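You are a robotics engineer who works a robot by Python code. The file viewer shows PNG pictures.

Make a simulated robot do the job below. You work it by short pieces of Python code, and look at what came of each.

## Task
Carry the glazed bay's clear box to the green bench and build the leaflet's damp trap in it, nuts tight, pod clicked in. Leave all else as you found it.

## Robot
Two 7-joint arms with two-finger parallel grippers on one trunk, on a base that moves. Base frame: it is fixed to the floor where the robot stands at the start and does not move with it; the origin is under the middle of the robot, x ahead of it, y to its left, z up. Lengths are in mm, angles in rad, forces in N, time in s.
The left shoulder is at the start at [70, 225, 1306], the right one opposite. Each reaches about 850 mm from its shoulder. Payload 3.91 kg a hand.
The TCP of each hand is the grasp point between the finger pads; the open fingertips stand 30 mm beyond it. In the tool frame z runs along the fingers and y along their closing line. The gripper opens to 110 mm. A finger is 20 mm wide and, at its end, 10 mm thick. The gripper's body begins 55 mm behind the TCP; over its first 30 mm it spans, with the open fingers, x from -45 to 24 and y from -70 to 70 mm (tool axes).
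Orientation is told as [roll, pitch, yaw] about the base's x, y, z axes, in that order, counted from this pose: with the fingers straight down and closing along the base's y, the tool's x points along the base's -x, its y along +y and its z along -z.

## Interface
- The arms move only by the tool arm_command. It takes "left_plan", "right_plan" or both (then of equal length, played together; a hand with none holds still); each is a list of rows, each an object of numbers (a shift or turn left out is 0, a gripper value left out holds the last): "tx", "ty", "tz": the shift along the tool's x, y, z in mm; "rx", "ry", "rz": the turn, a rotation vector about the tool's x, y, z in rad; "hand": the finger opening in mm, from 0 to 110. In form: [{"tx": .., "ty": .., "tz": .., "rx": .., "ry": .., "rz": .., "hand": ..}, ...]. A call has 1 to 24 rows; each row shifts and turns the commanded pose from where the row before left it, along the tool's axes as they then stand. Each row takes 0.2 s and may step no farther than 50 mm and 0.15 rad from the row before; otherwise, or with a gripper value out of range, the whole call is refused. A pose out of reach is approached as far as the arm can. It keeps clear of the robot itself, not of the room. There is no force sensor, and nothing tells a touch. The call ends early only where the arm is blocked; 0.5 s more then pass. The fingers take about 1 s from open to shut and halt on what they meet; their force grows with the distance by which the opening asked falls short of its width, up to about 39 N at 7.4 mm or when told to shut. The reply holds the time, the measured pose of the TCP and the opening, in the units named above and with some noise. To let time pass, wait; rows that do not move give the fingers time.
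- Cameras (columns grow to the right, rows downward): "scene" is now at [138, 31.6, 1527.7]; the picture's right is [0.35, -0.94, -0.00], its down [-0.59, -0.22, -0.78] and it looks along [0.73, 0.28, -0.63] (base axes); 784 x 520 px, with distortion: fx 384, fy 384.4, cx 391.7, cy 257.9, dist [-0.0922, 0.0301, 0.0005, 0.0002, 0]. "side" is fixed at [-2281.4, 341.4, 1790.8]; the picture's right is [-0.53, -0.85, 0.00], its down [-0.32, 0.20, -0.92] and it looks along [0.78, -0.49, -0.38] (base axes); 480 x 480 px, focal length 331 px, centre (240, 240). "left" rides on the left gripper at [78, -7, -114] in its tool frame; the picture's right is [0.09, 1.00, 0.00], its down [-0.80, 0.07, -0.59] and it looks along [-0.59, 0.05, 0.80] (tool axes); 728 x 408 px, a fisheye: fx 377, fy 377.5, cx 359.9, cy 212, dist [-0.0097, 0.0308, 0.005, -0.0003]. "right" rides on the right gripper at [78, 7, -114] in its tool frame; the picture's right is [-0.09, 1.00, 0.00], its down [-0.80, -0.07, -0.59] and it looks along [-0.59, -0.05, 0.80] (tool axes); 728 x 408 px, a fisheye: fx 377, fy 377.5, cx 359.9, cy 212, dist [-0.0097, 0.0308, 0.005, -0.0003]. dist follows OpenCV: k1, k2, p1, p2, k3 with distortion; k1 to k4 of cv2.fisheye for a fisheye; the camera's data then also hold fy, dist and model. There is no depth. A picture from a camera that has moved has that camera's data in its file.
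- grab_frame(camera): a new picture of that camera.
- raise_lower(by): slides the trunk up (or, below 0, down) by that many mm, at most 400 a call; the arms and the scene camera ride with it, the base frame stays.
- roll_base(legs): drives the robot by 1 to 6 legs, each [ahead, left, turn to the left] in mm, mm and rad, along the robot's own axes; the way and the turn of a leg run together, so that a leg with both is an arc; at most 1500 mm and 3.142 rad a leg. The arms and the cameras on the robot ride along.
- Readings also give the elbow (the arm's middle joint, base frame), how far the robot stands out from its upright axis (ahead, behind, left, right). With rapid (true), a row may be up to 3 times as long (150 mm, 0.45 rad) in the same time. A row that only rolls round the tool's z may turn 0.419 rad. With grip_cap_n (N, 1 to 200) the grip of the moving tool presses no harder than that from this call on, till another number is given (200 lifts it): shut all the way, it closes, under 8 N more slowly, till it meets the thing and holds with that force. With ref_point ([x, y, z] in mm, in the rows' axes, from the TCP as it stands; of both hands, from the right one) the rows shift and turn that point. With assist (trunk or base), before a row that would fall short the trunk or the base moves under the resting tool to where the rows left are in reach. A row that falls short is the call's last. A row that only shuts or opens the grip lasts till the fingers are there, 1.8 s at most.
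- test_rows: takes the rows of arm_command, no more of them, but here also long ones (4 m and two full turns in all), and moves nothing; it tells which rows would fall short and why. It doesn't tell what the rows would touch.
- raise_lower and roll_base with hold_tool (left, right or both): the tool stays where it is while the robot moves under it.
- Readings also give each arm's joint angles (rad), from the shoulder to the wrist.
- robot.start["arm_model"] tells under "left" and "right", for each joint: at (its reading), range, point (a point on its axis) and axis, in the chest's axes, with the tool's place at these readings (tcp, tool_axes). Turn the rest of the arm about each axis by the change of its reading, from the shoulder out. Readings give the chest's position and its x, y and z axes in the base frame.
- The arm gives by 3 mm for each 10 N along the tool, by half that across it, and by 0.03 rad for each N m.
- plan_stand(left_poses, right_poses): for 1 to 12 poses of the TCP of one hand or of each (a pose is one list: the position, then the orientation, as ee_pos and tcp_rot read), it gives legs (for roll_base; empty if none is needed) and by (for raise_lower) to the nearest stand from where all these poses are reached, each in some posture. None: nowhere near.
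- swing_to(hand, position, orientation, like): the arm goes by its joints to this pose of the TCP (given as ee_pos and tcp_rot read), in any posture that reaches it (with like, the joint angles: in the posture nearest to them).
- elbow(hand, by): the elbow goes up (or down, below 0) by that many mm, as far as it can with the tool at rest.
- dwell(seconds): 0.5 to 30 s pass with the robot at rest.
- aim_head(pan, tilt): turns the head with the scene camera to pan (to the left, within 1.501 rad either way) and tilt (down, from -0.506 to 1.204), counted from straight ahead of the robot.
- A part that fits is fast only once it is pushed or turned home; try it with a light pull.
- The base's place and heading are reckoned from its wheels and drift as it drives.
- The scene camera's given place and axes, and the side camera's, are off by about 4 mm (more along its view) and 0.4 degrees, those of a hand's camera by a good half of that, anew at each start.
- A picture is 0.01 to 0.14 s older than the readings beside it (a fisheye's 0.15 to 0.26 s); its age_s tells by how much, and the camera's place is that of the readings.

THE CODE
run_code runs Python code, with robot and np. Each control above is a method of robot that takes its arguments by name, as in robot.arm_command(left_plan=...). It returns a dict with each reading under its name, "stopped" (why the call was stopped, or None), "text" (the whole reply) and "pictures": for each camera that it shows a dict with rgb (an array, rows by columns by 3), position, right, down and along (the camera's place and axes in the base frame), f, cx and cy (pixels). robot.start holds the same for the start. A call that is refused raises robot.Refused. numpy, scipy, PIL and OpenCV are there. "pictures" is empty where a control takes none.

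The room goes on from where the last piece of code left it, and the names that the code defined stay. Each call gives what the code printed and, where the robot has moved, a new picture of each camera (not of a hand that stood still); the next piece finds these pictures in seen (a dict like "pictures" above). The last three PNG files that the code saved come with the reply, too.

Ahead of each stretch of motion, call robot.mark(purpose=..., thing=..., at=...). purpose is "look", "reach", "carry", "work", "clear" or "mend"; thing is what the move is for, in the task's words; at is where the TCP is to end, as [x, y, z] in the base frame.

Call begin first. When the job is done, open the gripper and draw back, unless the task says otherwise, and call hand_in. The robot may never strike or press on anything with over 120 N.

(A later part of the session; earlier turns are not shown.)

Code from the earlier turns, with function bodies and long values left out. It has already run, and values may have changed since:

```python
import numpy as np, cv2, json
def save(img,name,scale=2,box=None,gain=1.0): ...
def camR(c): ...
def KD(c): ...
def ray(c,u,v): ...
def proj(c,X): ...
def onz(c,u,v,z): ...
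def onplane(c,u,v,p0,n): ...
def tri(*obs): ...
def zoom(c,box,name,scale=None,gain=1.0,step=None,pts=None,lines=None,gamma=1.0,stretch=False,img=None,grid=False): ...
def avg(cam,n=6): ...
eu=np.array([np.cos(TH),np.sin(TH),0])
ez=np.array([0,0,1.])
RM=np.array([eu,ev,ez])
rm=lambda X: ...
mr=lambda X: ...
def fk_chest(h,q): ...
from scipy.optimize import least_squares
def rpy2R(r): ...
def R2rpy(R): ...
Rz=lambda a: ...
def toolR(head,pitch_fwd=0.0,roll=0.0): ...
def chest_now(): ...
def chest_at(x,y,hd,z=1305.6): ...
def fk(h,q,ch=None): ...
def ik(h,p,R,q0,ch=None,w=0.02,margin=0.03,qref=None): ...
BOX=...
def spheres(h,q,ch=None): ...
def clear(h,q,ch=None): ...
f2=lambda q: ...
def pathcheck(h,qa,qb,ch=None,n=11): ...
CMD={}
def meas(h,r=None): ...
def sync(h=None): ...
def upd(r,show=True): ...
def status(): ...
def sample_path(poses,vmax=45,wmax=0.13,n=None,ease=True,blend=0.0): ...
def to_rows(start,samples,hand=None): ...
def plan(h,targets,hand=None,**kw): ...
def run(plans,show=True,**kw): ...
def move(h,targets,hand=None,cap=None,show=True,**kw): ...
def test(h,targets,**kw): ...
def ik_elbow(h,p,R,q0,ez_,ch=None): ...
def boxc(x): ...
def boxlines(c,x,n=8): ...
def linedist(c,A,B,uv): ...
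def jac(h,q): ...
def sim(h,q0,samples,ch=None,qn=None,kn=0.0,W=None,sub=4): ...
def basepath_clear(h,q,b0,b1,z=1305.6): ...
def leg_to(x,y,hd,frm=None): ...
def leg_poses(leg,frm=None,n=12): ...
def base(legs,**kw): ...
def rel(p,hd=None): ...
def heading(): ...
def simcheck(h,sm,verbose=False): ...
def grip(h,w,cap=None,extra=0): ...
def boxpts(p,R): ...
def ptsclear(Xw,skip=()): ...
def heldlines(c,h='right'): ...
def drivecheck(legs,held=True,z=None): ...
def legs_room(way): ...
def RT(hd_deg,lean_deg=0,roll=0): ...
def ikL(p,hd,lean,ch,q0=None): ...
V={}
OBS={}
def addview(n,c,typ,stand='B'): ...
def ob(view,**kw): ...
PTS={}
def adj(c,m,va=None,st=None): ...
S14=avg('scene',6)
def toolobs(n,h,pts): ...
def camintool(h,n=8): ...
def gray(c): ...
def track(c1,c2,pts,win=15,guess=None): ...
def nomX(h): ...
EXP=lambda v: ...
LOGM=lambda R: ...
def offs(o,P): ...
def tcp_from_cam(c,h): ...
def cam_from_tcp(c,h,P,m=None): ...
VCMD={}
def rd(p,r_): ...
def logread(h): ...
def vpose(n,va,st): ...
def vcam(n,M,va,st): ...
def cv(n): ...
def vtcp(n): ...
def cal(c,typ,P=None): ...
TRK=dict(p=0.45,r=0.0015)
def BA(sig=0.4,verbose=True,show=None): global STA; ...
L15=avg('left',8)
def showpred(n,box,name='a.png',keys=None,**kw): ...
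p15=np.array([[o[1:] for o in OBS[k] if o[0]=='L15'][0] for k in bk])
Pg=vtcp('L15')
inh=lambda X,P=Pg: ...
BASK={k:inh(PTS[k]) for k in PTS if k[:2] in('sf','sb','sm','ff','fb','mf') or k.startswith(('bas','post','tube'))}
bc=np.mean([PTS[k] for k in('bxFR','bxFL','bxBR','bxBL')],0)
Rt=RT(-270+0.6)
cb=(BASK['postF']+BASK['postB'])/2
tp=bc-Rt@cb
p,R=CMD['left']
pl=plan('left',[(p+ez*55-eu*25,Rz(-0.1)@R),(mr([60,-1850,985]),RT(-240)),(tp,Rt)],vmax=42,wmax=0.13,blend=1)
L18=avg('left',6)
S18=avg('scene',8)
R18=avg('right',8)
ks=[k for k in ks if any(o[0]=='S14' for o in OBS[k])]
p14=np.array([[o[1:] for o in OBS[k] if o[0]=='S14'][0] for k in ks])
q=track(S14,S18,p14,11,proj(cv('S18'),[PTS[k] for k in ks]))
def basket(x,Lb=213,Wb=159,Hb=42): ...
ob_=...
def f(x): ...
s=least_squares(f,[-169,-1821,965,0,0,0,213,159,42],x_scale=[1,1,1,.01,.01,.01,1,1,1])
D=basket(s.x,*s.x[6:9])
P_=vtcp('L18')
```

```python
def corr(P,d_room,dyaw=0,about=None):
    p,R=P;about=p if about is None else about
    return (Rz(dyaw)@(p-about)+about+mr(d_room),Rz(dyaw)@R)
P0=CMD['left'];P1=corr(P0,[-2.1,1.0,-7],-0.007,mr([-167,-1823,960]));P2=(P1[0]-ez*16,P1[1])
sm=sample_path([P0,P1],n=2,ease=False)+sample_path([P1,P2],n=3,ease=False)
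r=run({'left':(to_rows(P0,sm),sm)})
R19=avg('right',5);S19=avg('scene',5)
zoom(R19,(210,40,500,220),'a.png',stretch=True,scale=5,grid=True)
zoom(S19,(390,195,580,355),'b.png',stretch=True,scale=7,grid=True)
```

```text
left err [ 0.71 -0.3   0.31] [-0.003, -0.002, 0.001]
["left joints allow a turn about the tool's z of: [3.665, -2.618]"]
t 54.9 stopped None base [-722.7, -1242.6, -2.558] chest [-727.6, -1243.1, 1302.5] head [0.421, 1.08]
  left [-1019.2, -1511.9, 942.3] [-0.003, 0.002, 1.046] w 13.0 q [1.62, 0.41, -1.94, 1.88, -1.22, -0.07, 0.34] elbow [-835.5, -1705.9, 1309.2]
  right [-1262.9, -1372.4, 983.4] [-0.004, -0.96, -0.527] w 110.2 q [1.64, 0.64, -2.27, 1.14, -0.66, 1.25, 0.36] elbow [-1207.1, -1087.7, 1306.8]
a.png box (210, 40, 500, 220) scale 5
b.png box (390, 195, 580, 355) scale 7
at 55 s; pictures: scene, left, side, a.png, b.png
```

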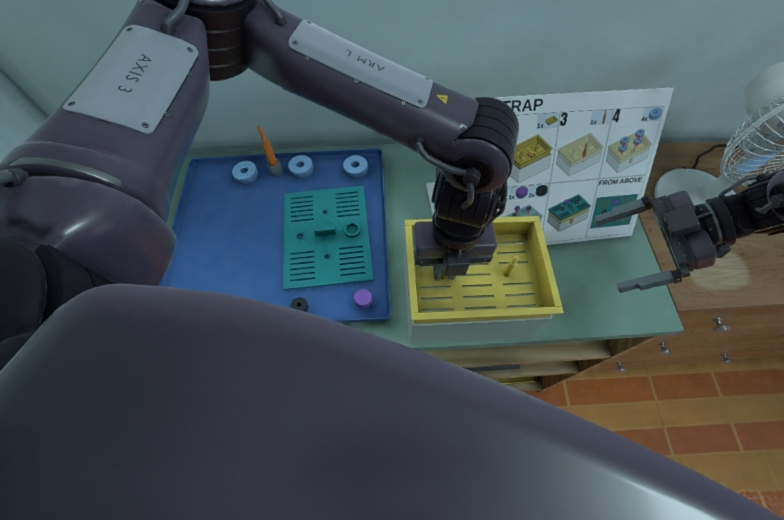

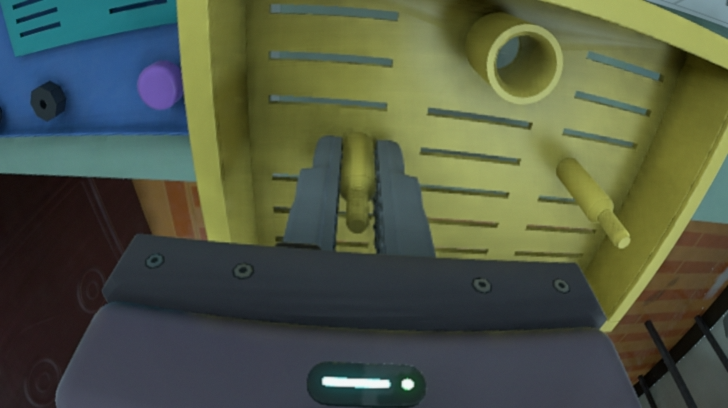

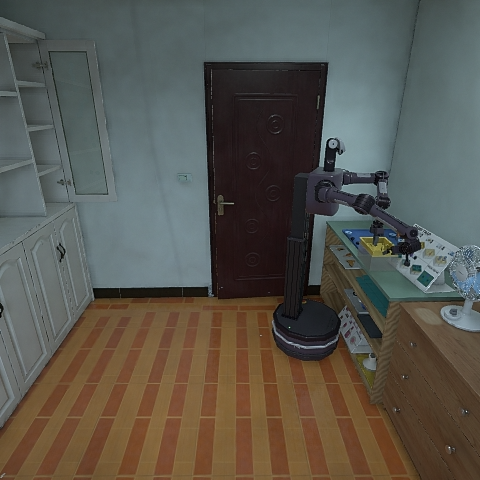

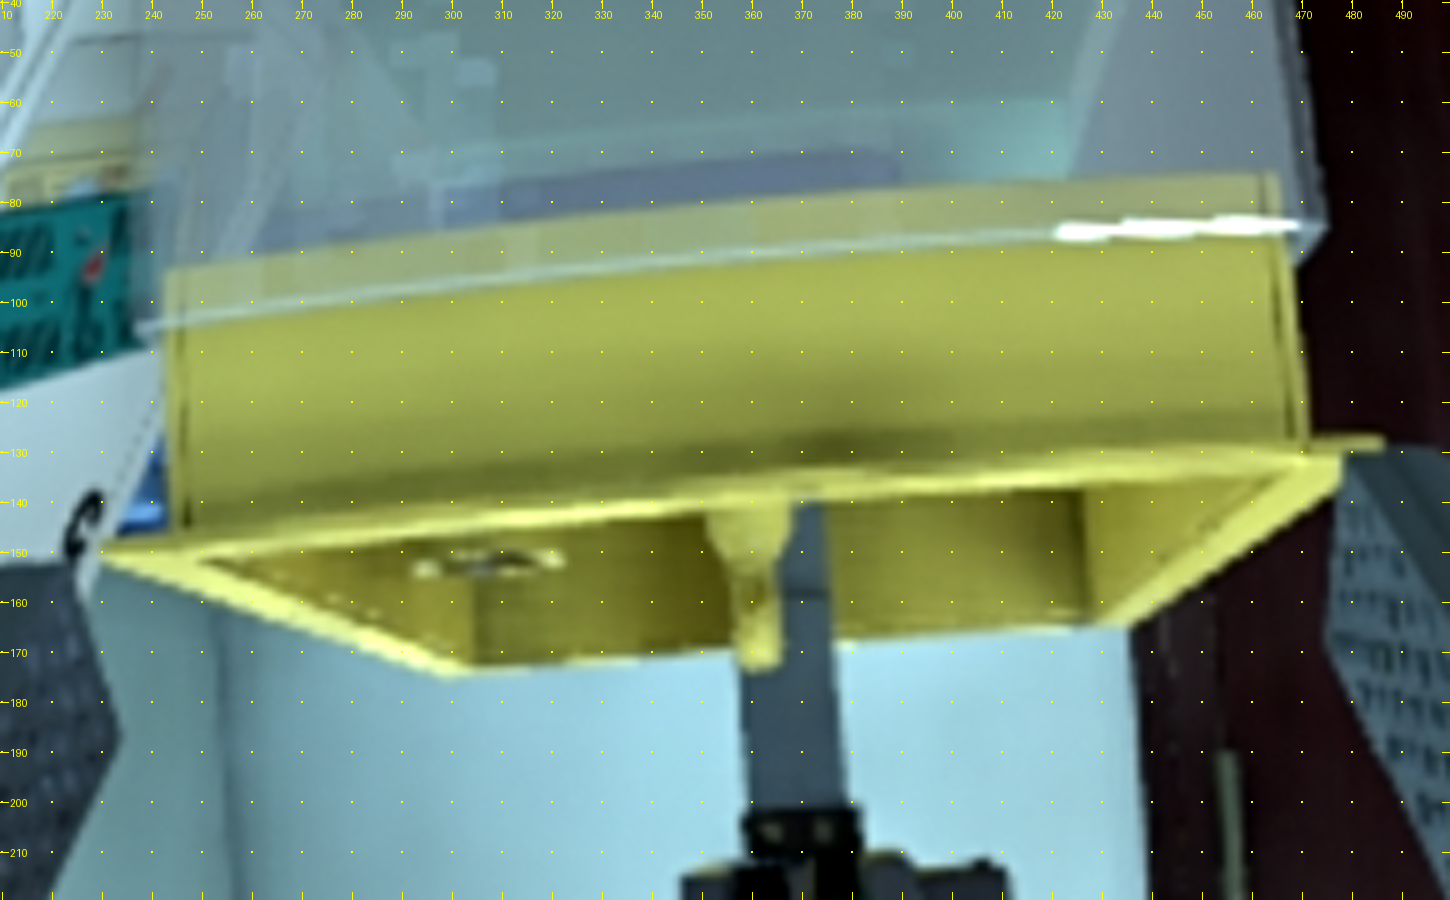

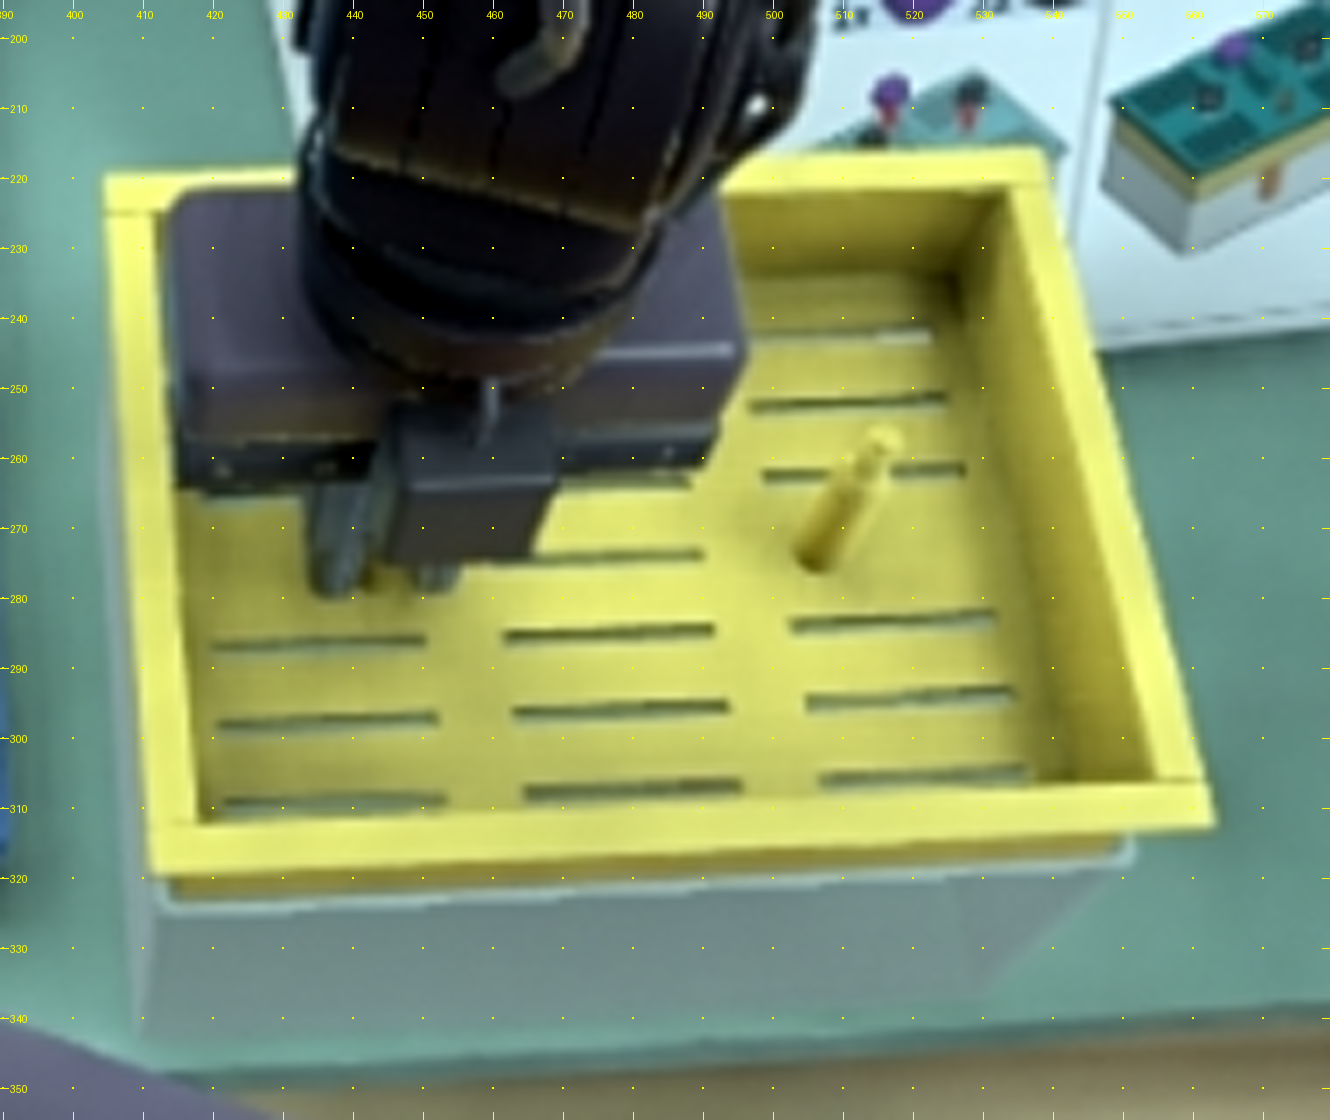

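```python
P0=CMD['left'];P1=(P0[0]-ez*28,P0[1]);P2=(P0[0]-ez*33.5,P0[1])
sm=sample_path([P0,P1],n=3,ease=False)+sample_path([P1,P2],n=2,ease=False)
r=run({'left':(to_rows(P0,sm),sm)})
R20=avg('right',5)
zoom(R20,(210,0,500,180),'a.png',stretch=True,scale=5,grid=True)
```

```text
left err [-0.49 -1.    1.41] [-0.0, -0.001, 0.001]
["left joints allow a turn about the tool's z of: [3.491, -2.793]"]
t 56.1 stopped None base [-722.7, -1242.6, -2.558] chest [-727.6, -1242.5, 1304.2] head [0.421, 1.08]
  left [-1020.4, -1512.6, 909.9] [-0.001, 0.0, 1.046] w 13.0 q [1.56, 0.39, -2.0, 1.82, -1.15, -0.12, 0.3] elbow [-839.1, -1703.7, 1295.7]
  right [-1262.5, -1372.3, 983.8] [-0.005, -0.958, -0.526] w 110.2 q [1.64, 0.64, -2.27, 1.13, -0.66, 1.25, 0.36] elbow [-1201.7, -1091.1, 1312.1]
a.png box (210, 0, 500, 180) scale 5
at 56 s; pictures: scene, left, side, a.png
```

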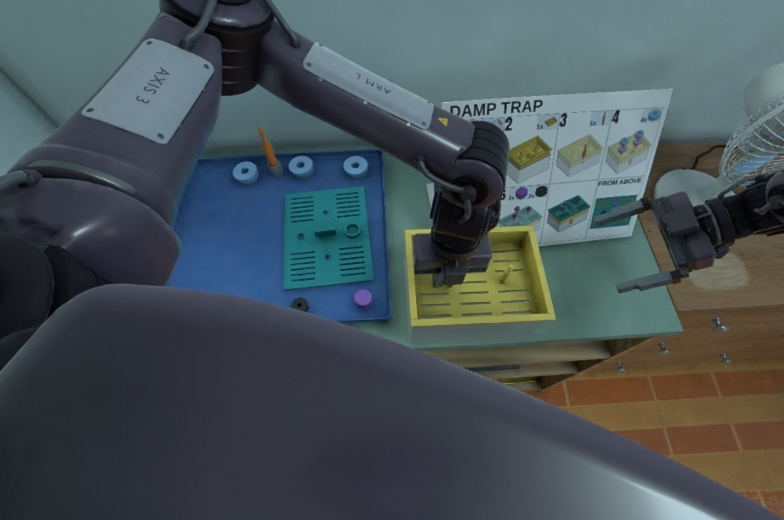

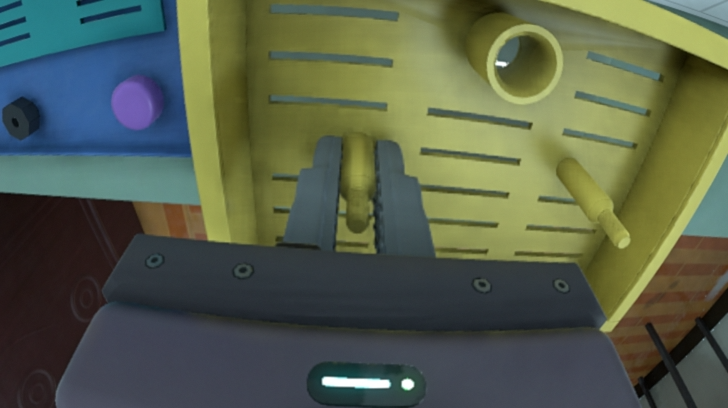

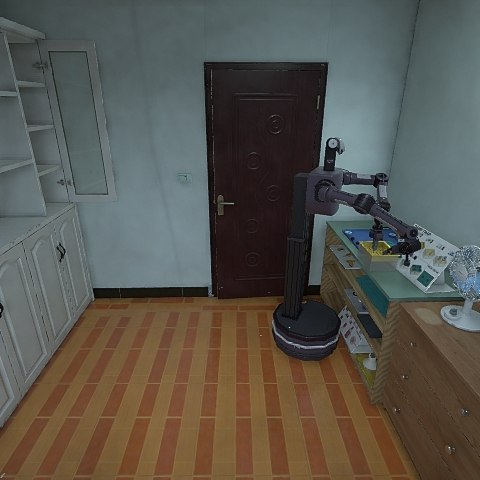

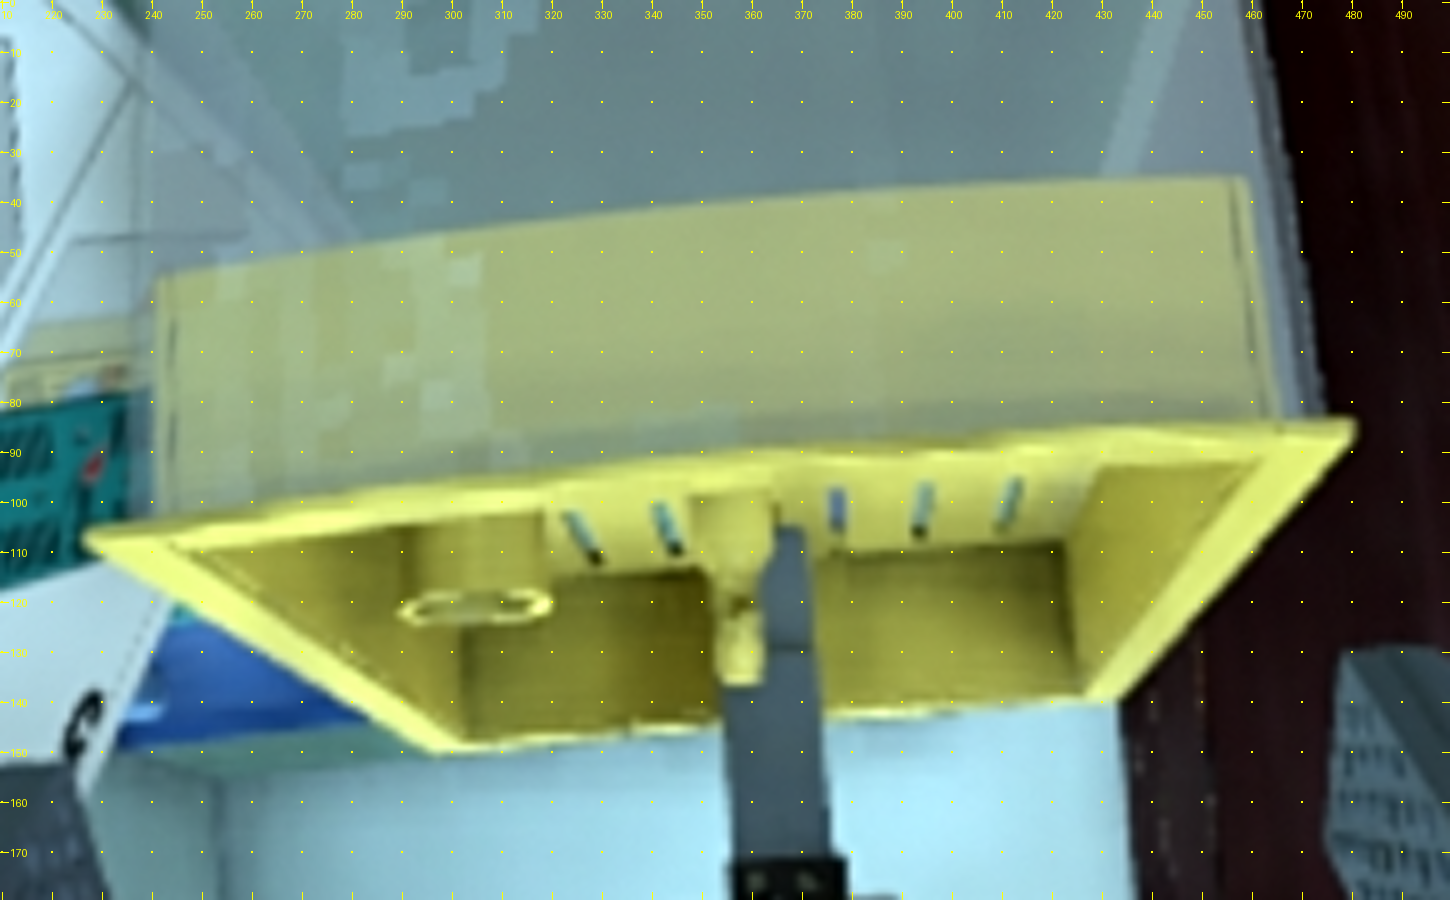

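```python
robot.mark(purpose='clear',thing='yellow basket',at=(CMD['left'][0]+ez*85).tolist())
r=grip('left',34)
L21=avg('left',6);addview('L21',L21,'left')
P0=CMD['left']
r=move('left',(P0[0]+ez*88,P0[1]),vmax=35);logread('left')
L22=avg('left',8);addview('L22',L22,'left');VCMD['L22']=CMD['left']
S22=avg('scene',6);addview('S22',S22,'scene');R22=avg('right',6);addview('R22',R22,'right');VCMD['R22']=CMD['right']
zoom(L22,(60,0,400,260),'a.png',stretch=True,scale=4,grid=True);zoom(L22,(380,0,700,260),'b.png',stretch=True,scale=4,grid=True)
zoom(S22,(390,205,570,345),'c.png',stretch=True,scale=7,grid=True)
```

```text
left width 34.1 stopped None [-1020.2, -1510.5, 908.6] [-0.003, 0.0, 1.046]
left err [1.01 0.7  1.51] [-0.001, -0.003, 0.001]
["left joints allow a turn about the tool's z of: [3.665, -2.618]"]
t 58.8 stopped None base [-722.7, -1242.6, -2.558] chest [-727.7, -1243.9, 1306.6] head [0.421, 1.08]
  left [-1018.9, -1510.9, 998.0] [-0.003, 0.0, 1.046] w 34.1 q [1.75, 0.43, -1.92, 1.96, -1.26, 0.04, 0.4] elbow [-831.6, -1710.5, 1354.3]
  right [-1262.7, -1372.4, 983.1] [-0.004, -0.961, -0.527] w 110.2 q [1.63, 0.63, -2.27, 1.12, -0.66, 1.25, 0.36] elbow [-1203.9, -1093.0, 1307.9]
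a.png box (60, 0, 400, 260) scale 4
b.png box (380, 0, 700, 260) scale 4
c.png box (390, 205, 570, 345) scale 7
at 59 s; pictures: scene, left, side, a.png, b.png, c.png
```

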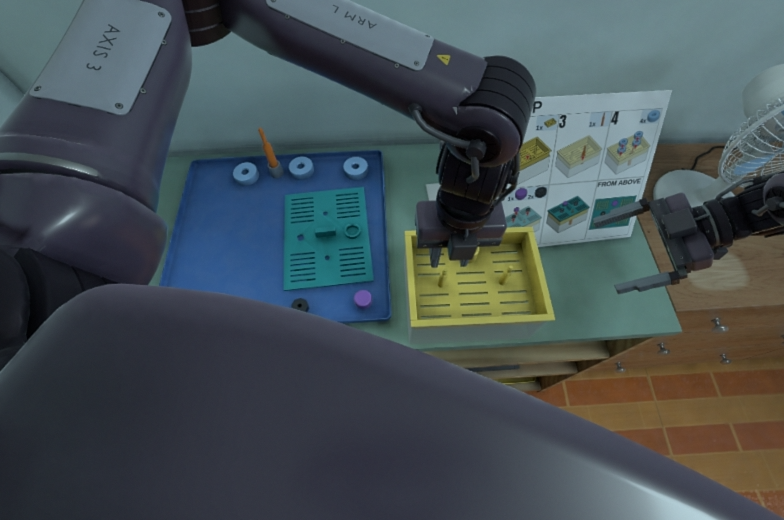

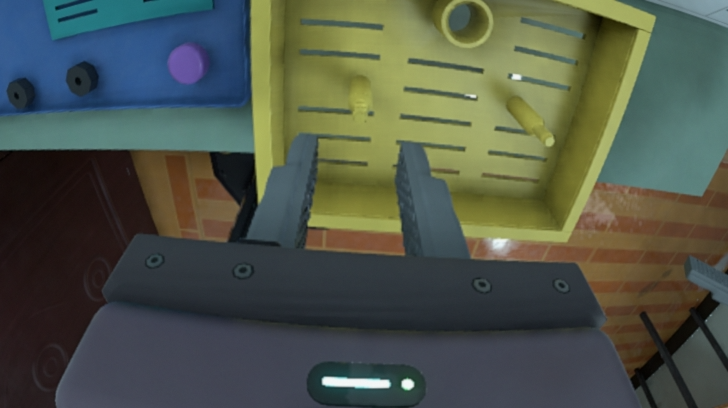

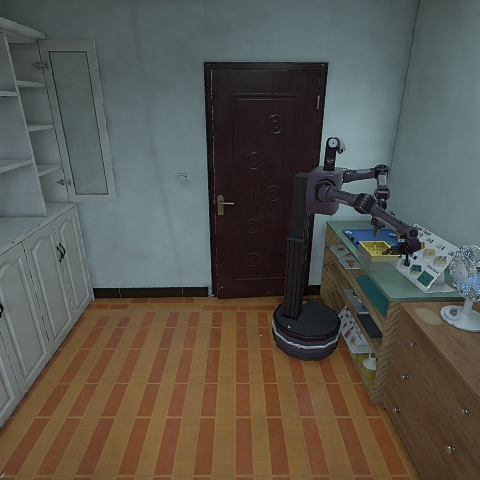

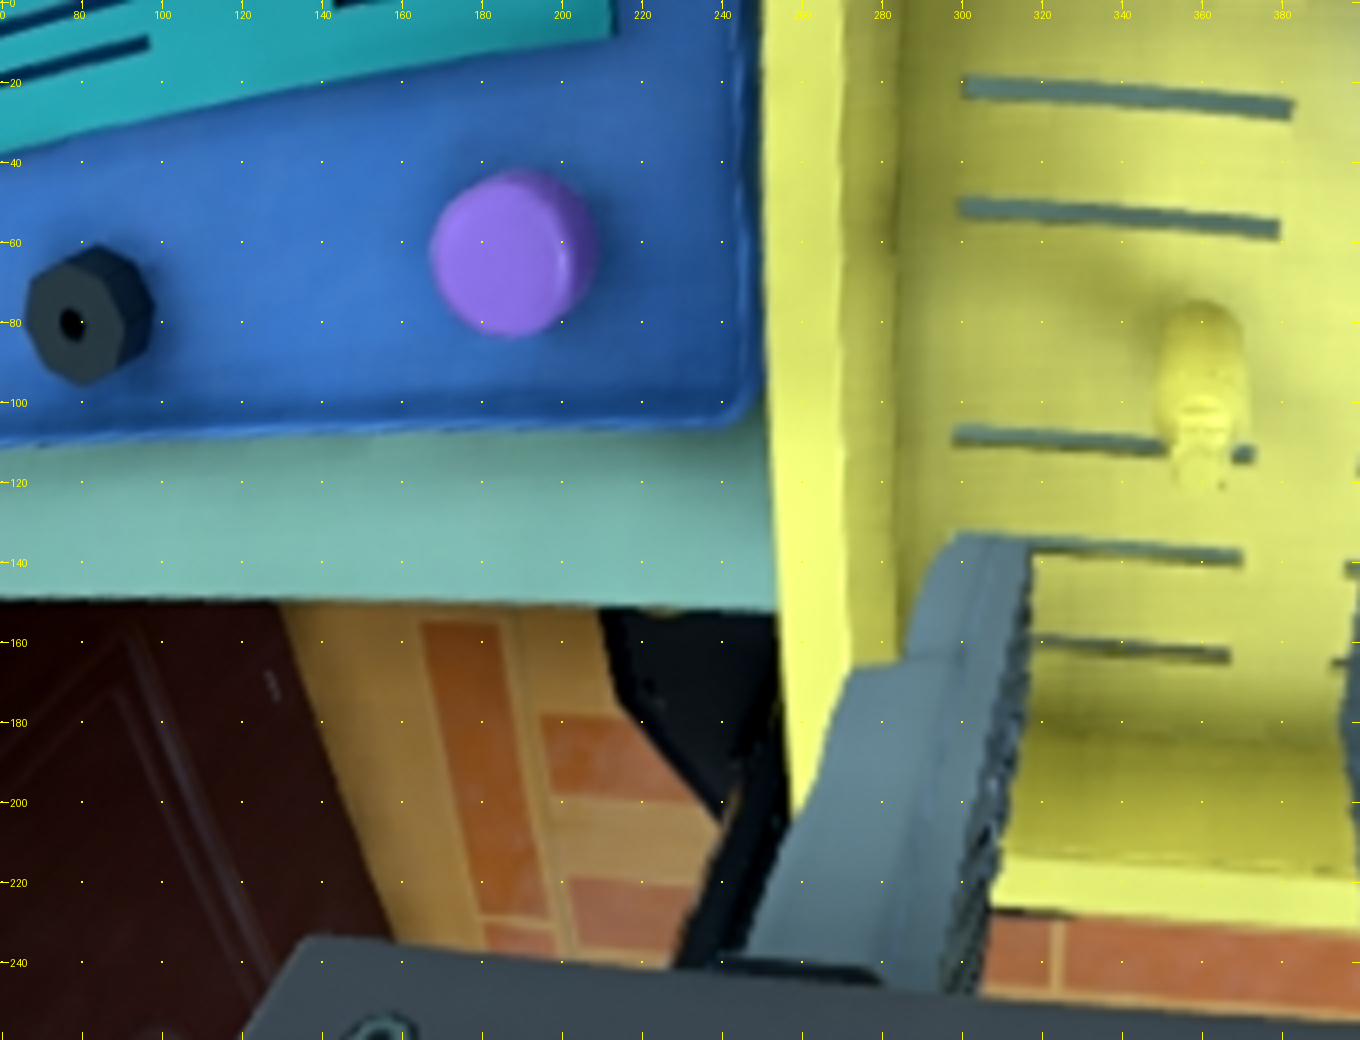

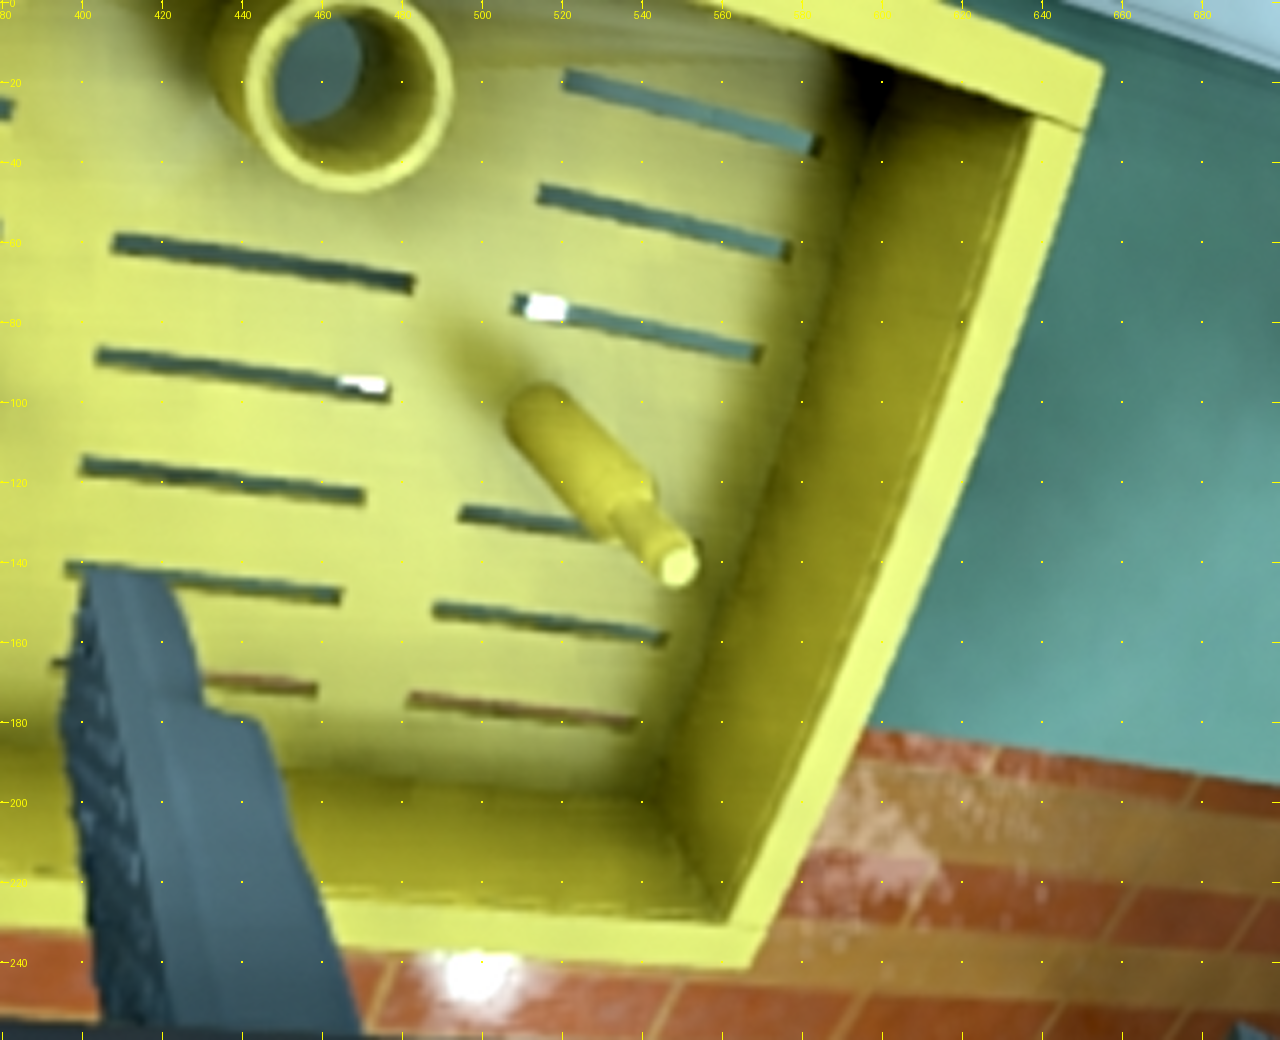

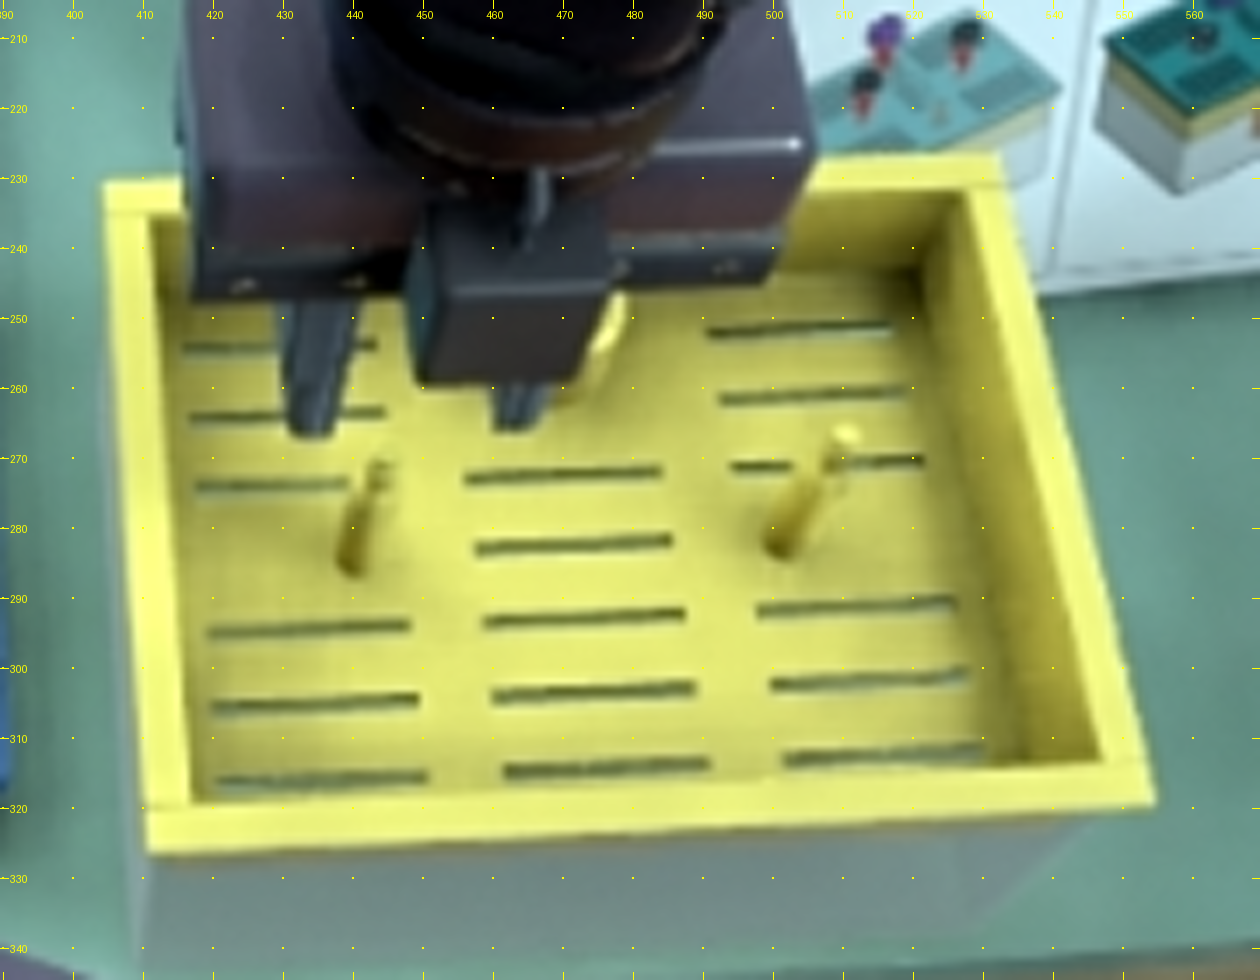

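```python
ob('L22',k_pR=(549.3,141),k_pL=(359.3,116.3),k_tube=(467,21.5),k_oBR=(655.7,16.3),k_oFR=(566.7,241.7),k_iBR=(637.7,28.3),k_iFR=(561,230.3),k_sf0=(481.7,173.8),k_sf1=(487.7,151.7),k_sf2=(494.3,127.5),k_sf4=(507.5,75),k_sf5=(514,47.3),k_sf6=(520.7,18.7),
 k_sb0=(538.3,180.5),k_sb1=(546,159.3),k_sb4=(569.7,88),k_sb5=(577,62.7),k_sb6=(584.5,36.5),k_sm0=(458.8,171.8),k_sm1=(464.8,148.8),k_sm2=(470.8,123.7),k_sm4=(483,70.7),k_mf4=(407.5,59.7),k_mf3=(403.3,88.2),k_mf2=(399.5,115.3),k_fb0=(367,163.5),k_fb1=(370.2,139),k_ff2=(297.5,108),k_ff5=(300.5,20.7),k_ff4=(299,50.7),k_fb4=(379.5,57),k_fb5=(382.8,27),
 nut1=(77.3,80.7),pod=(184.6,64.5),lidFR=(212.5,8.5))
ob('S22',k_oBL=(404,230.6),k_oFL=(410.3,326.7),k_oFR=(554.7,319.6),k_oBR=(532.3,226.2),k_iFR=(547,313.3),k_iBR=(527.2,231.7),k_pR=(510.3,266.4),k_pL=(443.7,269.3),k_sf0=(501.2,313.3),k_sf1=(499.5,302.7),k_sf2=(497.6,292),k_sf4=(493.8,271.4),k_sf5=(492.2,261.8),k_sf6=(490.4,252.2),k_sb1=(527.8,301),k_sb4=(521.5,270.3),
 k_sm0=(491,313.7),k_sm1=(489,302.9),k_sm2=(487.5,292.3),k_sm4=(484.2,271.9),k_mf4=(456,273),k_mf3=(457.3,283),k_mf2=(458.5,293.5),k_fb0=(450.7,315.4),k_fb1=(449.5,304.5),k_ff2=(419,295.2),k_ff4=(417.3,274.1),k_ff5=(416.5,264.3),k_fb5=(444.6,263.4))
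def autotrack(n_from,n_to,ks,win=11,maxd=1.5):
    ks=[k for k in ks if any(o[0]==n_from for o in OBS[k])]
    p0=np.array([[o[1:] for o in OBS[k] if o[0]==n_from][0] for k in ks]);g=p0+proj(cv(n_to),[PTS[k] for k in ks])-proj(cv(n_from),[PTS[k] for k in ks]);q=track(V[n_from][0],V[n_to][0],p0,win,g)
    ob(n_to,**{k:tuple(map(float,x)) for k,x,gg in zip(ks,q,g) if np.linalg.norm(x-gg)<maxd})
autotrack('S14','S22',['lidH1','pod','lidFR','lidFL','lidBL','ring1','ring2','nut1','floattop'])
ob('R22',k_oFR=(480.6,86.3),k_oBR=(226.3,108.3),k_oBL=(297,150.7),k_oFL=(433.6,139.3),k_pR=(357.5,135.8),k_tube=(304.6,121))
del V['L21']
BA(show=['k_p','k_t','k_o','float','ring','nut','pod'])
print('wall',[rm(onz(cv('S14'),*p,801)) for p in[(300,150),(390,146)]])
zoom(R22,(210,60,500,180),'a.png',stretch=True,scale=5,grid=True,pts=[o[1:] for k in OBS for o in OBS[k] if o[0]=='R22'])
```

```text
left cmd offset applied [0.15 0.11 0.21] [ 0.22 -0.22 -0.04]
right cmd offset applied [-0.21  0.04  0.07] [-0.22 -0.18 -0.22]
scene [-3.44  0.48  2.15] [-0.25 -0.1  -0.28] sd [1.53 1.5  1.07] [0.11 0.11 0.07]
left [ 1.13  0.28 -1.85] [-0.2   0.   -0.13] sd [0.4  0.41 0.62] [0.1  0.08 0.08]
right [ 3.25 -0.02  1.9 ] [-0.08  0.32  0.11] sd [0.42 0.4  0.77] [0.09 0.09 0.1 ]
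S7 rms 0.33 [] ('va', [-0.01, -0.06, 0.02]) 
L7 rms 0.38 [] ('va', [-1.09, 0.91, 0.14]) 
R7 rms 0.38 [] ('va', [1.17, 0.07, 0.08]) 
S10 rms 0.32 [] ('va', [0.05, -0.05, 0.05]) 
L9 rms 0.28 [] ('va', [0.17, 0.71, 0.52]) ('trk', [0.03, -0.35, 0.55], [-1.9, 0.07, 1.5])
R13 rms 0.69 [('leafBL', [1.54, -0.75])] ('va', [-0.76, 0.96, -0.2]) ('trk', [0.28, -0.17, 0.04], [-1.75, -0.43, -0.83])
S13 rms 0.57 [('leafBL', [-0.01, -1.02])] ('va', [-0.0, 0.0, 0.01]) 
L14 rms 0.32 [] ('va', [0.19, -1.08, 0.87]) ('trk', [-0.21, -0.13, -1.88], [-0.22, 0.93, 5.17])
S14 rms 0.23 [] ('va', [0.01, -0.0, 0.02]) 
L15 rms 0.16 [] ('va', [-0.35, -0.26, 0.33]) ('trk', [-0.61, 0.6, 1.95], [3.47, 0.17, -1.97])
R18 rms 0.22 [] ('va', [0.67, -0.34, -0.83]) ('trk', [-0.37, 0.3, -0.52], [-0.65, 0.2, -1.37])
S18 rms 0.55 [('lidBR', [-0.78, 0.89])] ('va', [-0.01, 0.06, -0.09]) 
L18 rms 0.37 [] ('va', [-0.19, 0.08, -0.87]) ('trk', [1.34, -0.91, 0.48], [0.21, -0.71, 1.61])
L22 rms 0.16 [] ('va', [-0.3, -0.14, -0.72]) ('trk', [0.37, 0.25, 0.38], [2.38, -1.47, 0.64])
S22 rms 0.29 [('lidFR', [0.74, 0.88])] ('va', [-0.02, 0.04, 0.0]) 
R22 rms 0.06 [] ('va', [0.27, -0.53, -0.23]) ('trk', [-0.77, 0.21, -0.25], [-1.38, -0.66, -1.33])
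fing rms 1.84 [('left', [1.3, -0.8]), ('left', [1.23, 1.61]), ('left', [-0.69, -1.32]), ('left', [-1.24, 1.48]), ('left', [1.55, -0.36]), ('left', [-0.17, -1.26]), ('right', [0.49, -1.37]), ('right', [1.26, 2.53]), ('right', [-1.49, 2.06]), ('right', [1.68, -0.55]), ('right', [-1.9, 0.79])]  
pod [   26.77 -1820.48   825.89] [0.51 0.43 0.72]
nut1 [  145.73 -1809.74   823.97] [0.49 0.47 0.73]
ringF [  353.13 -1803.41   821.84] [0.57 0.65 0.81]
ring1 [   44.65 -2144.86   822.32] [0.83 1.18 1.4 ]
ring2 [  170.58 -2150.97   822.02] [0.75 1.72 1.69]
floattop [  230.73 -2150.08   940.34] [0.73 0.79 0.84]
ring3 [  299.86 -2141.39   821.05] [0.78 0.84 0.97]
nut2 [  238.65 -1799.71   824.12] [0.57 0.62 0.87]
k_pR [ -225.3  -1824.44   931.4 ] [0.59 0.54 0.71]
k_pL [ -115.73 -1823.71   929.54] [0.54 0.54 1.07]
k_tube [ -170.37 -1877.57   901.95] [0.55 0.51 0.84]
k_oBR [ -286.6  -1912.7    912.85] [0.66 0.6  0.71]
k_oFR [ -288.   -1736.14   912.88] [0.66 0.6  0.7 ]
k_oBL [  -53.57 -1910.67   913.05] [0.78 0.81 1.02]
k_oFL [  -55.07 -1734.11   911.98] [0.83 0.67 1.05]
wall [array([  185.08, -2223.46,   801.  ]), array([  -35.74, -2227.51,   801.  ])]
a.png box (210, 60, 500, 180) scale 5
at 59 s; pictures: a.png
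```

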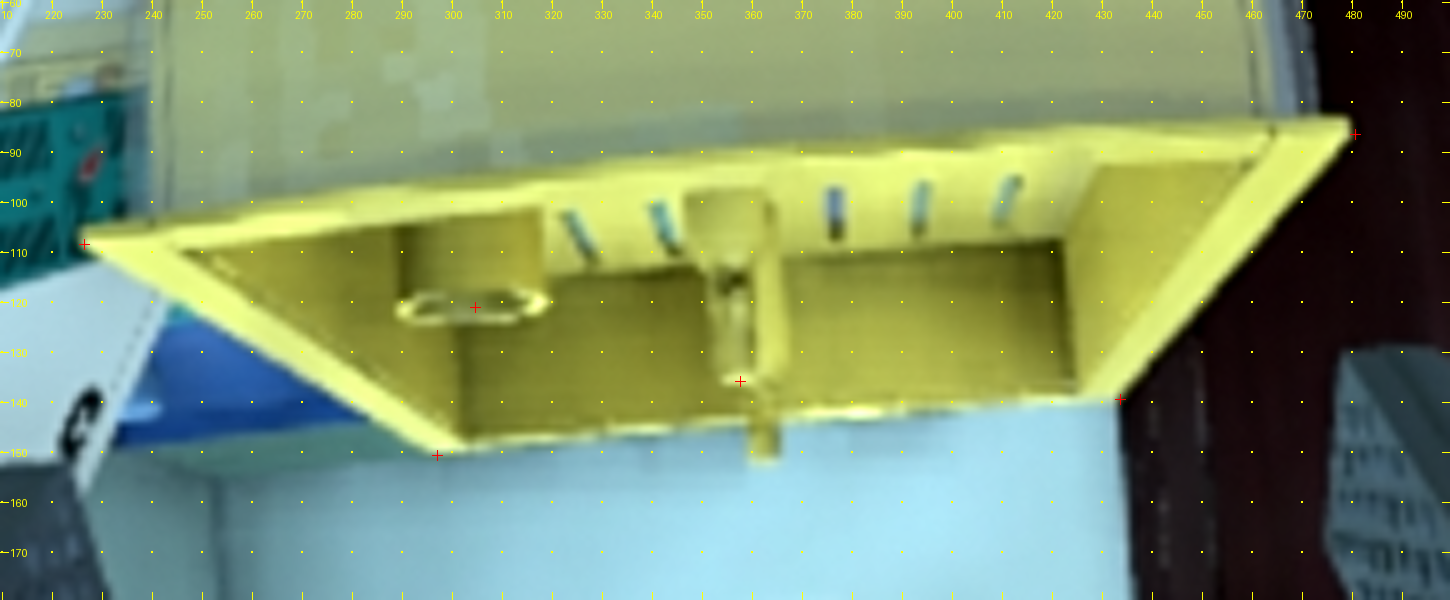

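```python
ob('R22',k_oFR=(479.8,86),k_oBR=(225.7,108.2),k_pR=(356.7,135.8),k_tube=(303.9,121),k_pL=(362.5,151),k_oBL=(296.3,150.3),k_oFL=(433,139))
BOX['backwall']=([-1500,-2400,0],[723,-2222,2500])
Rf=RT(-118,10)
def tcp_for_tip(tip,R,d=30): return np.array(tip,float)-R[:,2]*d
def tcp_on_axis(X,ztip,R,zmid):
    "TCP such that the finger's centre line crosses the vertical through X at height zmid, finger tips at ztip"
    s_=(ztip-zmid)/R[2,2];tip=np.r_[X[:2],zmid]+R[:,2]*s_;return tip-R[:,2]*30
gF=tcp_on_axis(PTS['floattop'],917,Rf,928);print(rm(gF))
preF=gF+ez*55
pl=plan('left',[(mr([60,-1950,1030]),RT(-194,5)),(preF,Rf)],hand=30,vmax=45,wmax=0.145,blend=1)
qs=simcheck('left',pl[1]+sample_path([(preF,Rf),(gF,Rf)]));print(len(pl[0]),robot.test_rows(left_plan=pl[0])['text'])
robot.mark(purpose='reach',thing='orange float',at=gF.tolist())
r=run({'left':pl});logread('left')
def snap(n,h='left',k=8):
    c=avg(h,k);addview(n,c,h)
    if h!='scene': VCMD[n]=CMD[h]
    return c
L23=snap('L23')
showpred('L23',(180,0,560,260),'a.png',scale=4)
```

```text
[  232.26 -2147.2    946.54]
left sim end [1.57, 1.11, -1.95, 1.12, -1.04, 0.16, 1.61] miss 0.0 clear (21, 'backwall', 22) elbow [ -641.14 -1766.52  1299.4 ]
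20 every row is in reach
left err [-0.92 -1.87  0.16] [-0.001, -0.001, -0.002]
["left joints allow a turn about the tool's z of: [4.712, -1.396]"]
t 63.9 stopped None base [-722.7, -1242.6, -2.558] chest [-725.6, -1245.2, 1306.3] head [0.421, 1.08]
  left [-886.0, -1971.9, 1001.7] [0.001, -0.174, -2.592] w 30.3 q [1.74, 1.15, -1.99, 1.19, -1.17, 0.16, 1.61] elbow [-625.8, -1764.4, 1323.4]
  right [-1262.1, -1375.0, 983.7] [-0.003, -0.959, -0.527] w 110.2 q [1.63, 0.63, -2.27, 1.13, -0.66, 1.25, 0.36] elbow [-1204.9, -1091.3, 1308.1]
{'ring2': [292.3, 63.1], 'floattop': [357.9, 112.7]}
a.png box (180, 0, 560, 260) scale 4
at 64 s; pictures: scene, left, side, a.png
```

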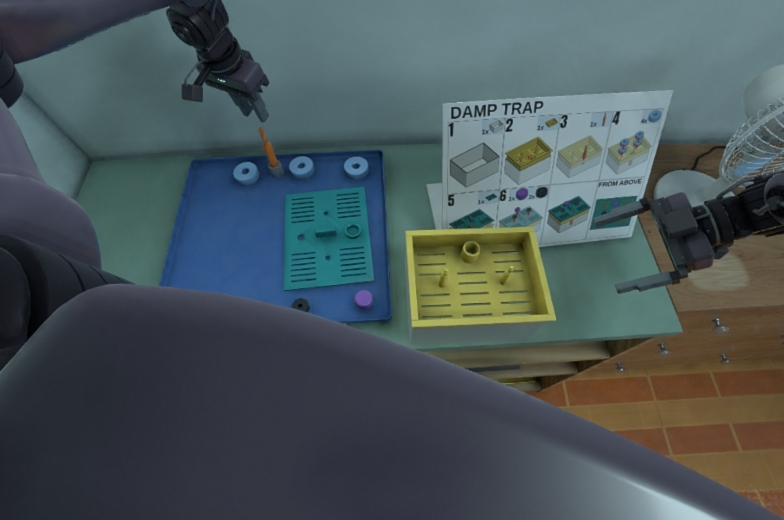

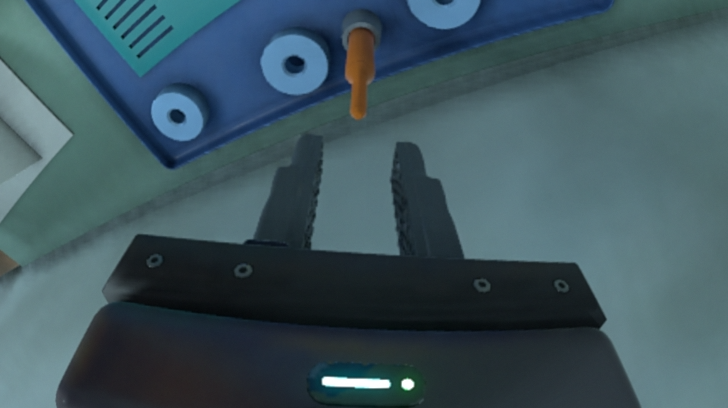

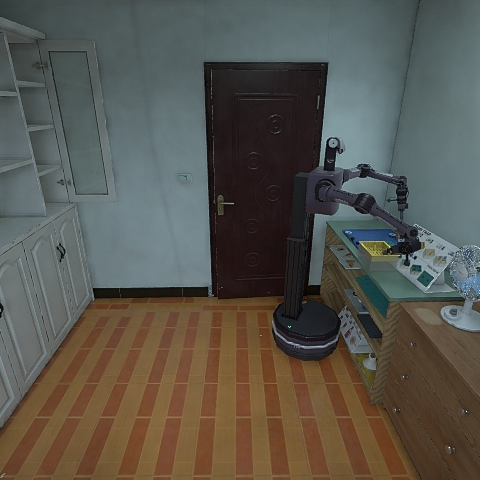

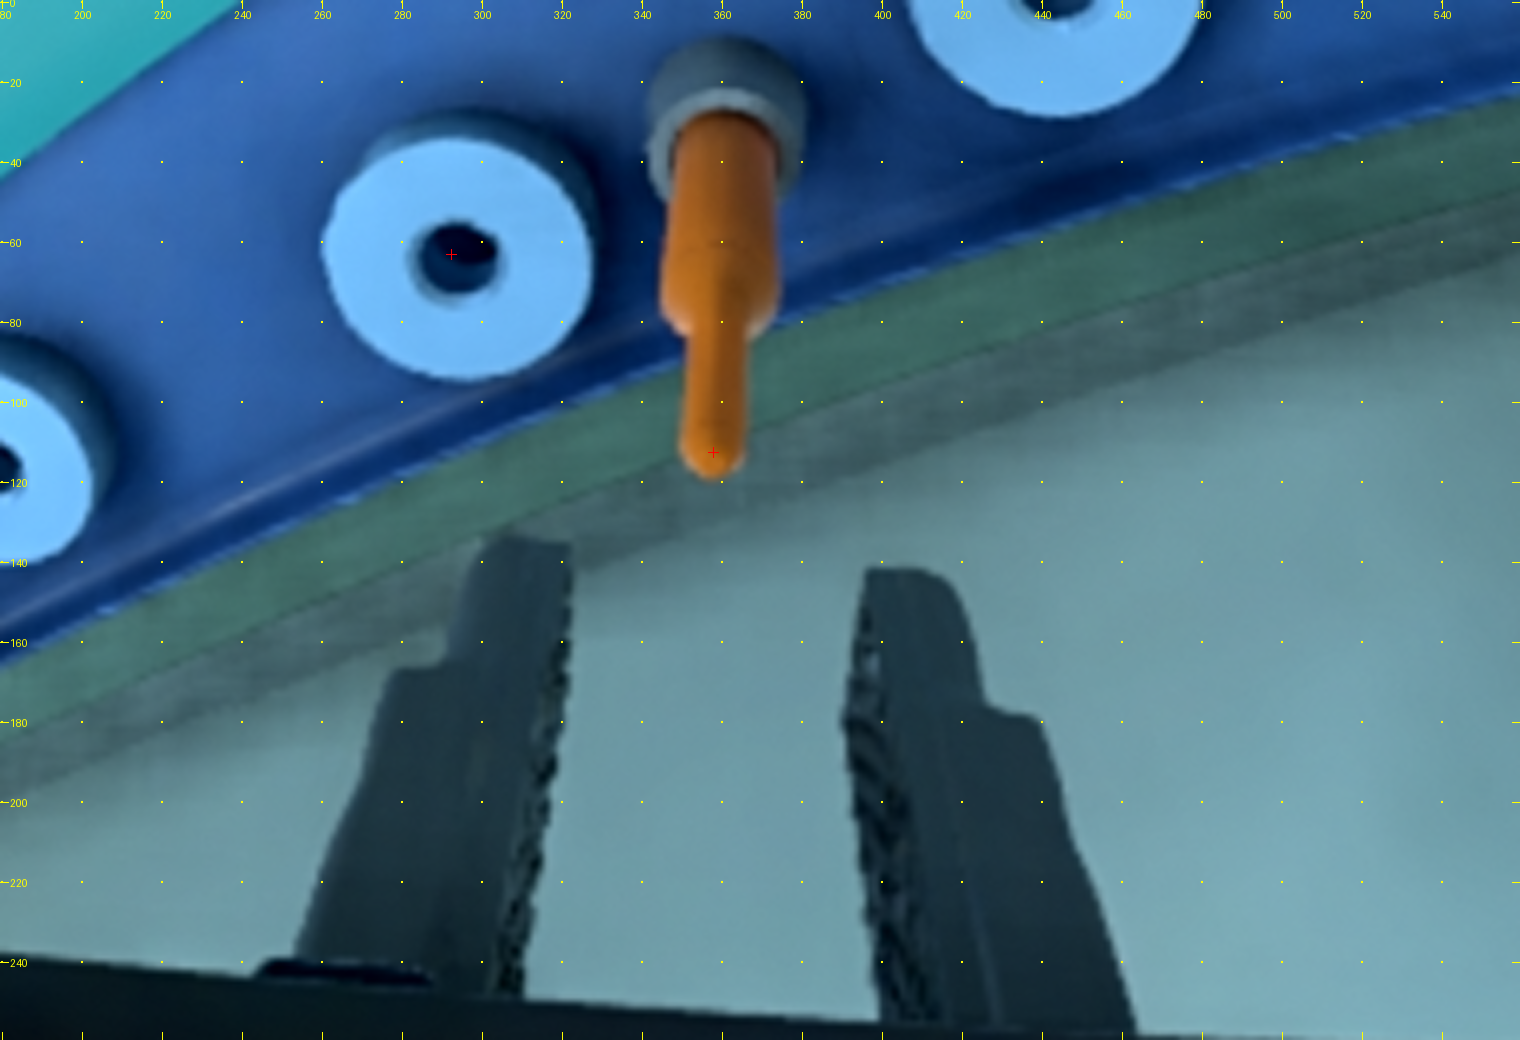

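```python
showpred('L23',(50,40,230,180),'a.png',scale=6)
r=move('left',(gF,Rf),hand=22,vmax=25);logread('left')
L24=snap('L24',k=5)
r=grip('left',0,cap=22)
L25=avg('left',5)
zoom(None,(0,0,240,240),'b.png',img=np.concatenate([L24['rgb'][:240,300:420],L25['rgb'][:240,300:420]],1),stretch=True,scale=4)
```

```text
{'lidBR': [138.0, 76.0], 'ring1': [175.1, 115.2], 'standc': [73.3, 133.9]}
a.png box (50, 40, 230, 180) scale 6
left err [-1.72  0.53 -1.44] [-0.0, 0.003, -0.004]
["left joints allow a turn about the tool's z of: [4.712, -1.396]"]
t 65.1 stopped None base [-722.7, -1242.6, -2.558] chest [-725.6, -1245.2, 1306.3] head [0.421, 1.08]
  left [-886.8, -1969.5, 945.1] [-0.001, -0.177, -2.593] w 21.9 q [1.6, 1.12, -1.99, 1.16, -1.03, 0.16, 1.63] elbow [-634.3, -1769.8, 1302.8]
  right [-1262.1, -1375.0, 983.7] [-0.003, -0.959, -0.527] w 110.2 q [1.63, 0.63, -2.27, 1.13, -0.66, 1.25, 0.36] elbow [-1204.9, -1091.3, 1308.1]
left width 7.5 stopped None [-886.4, -1969.9, 945.3] [-0.003, -0.177, -2.593]
b.png box (0, 0, 240, 240) scale 4
at 67 s; pictures: scene, left, side, a.png, b.png
```

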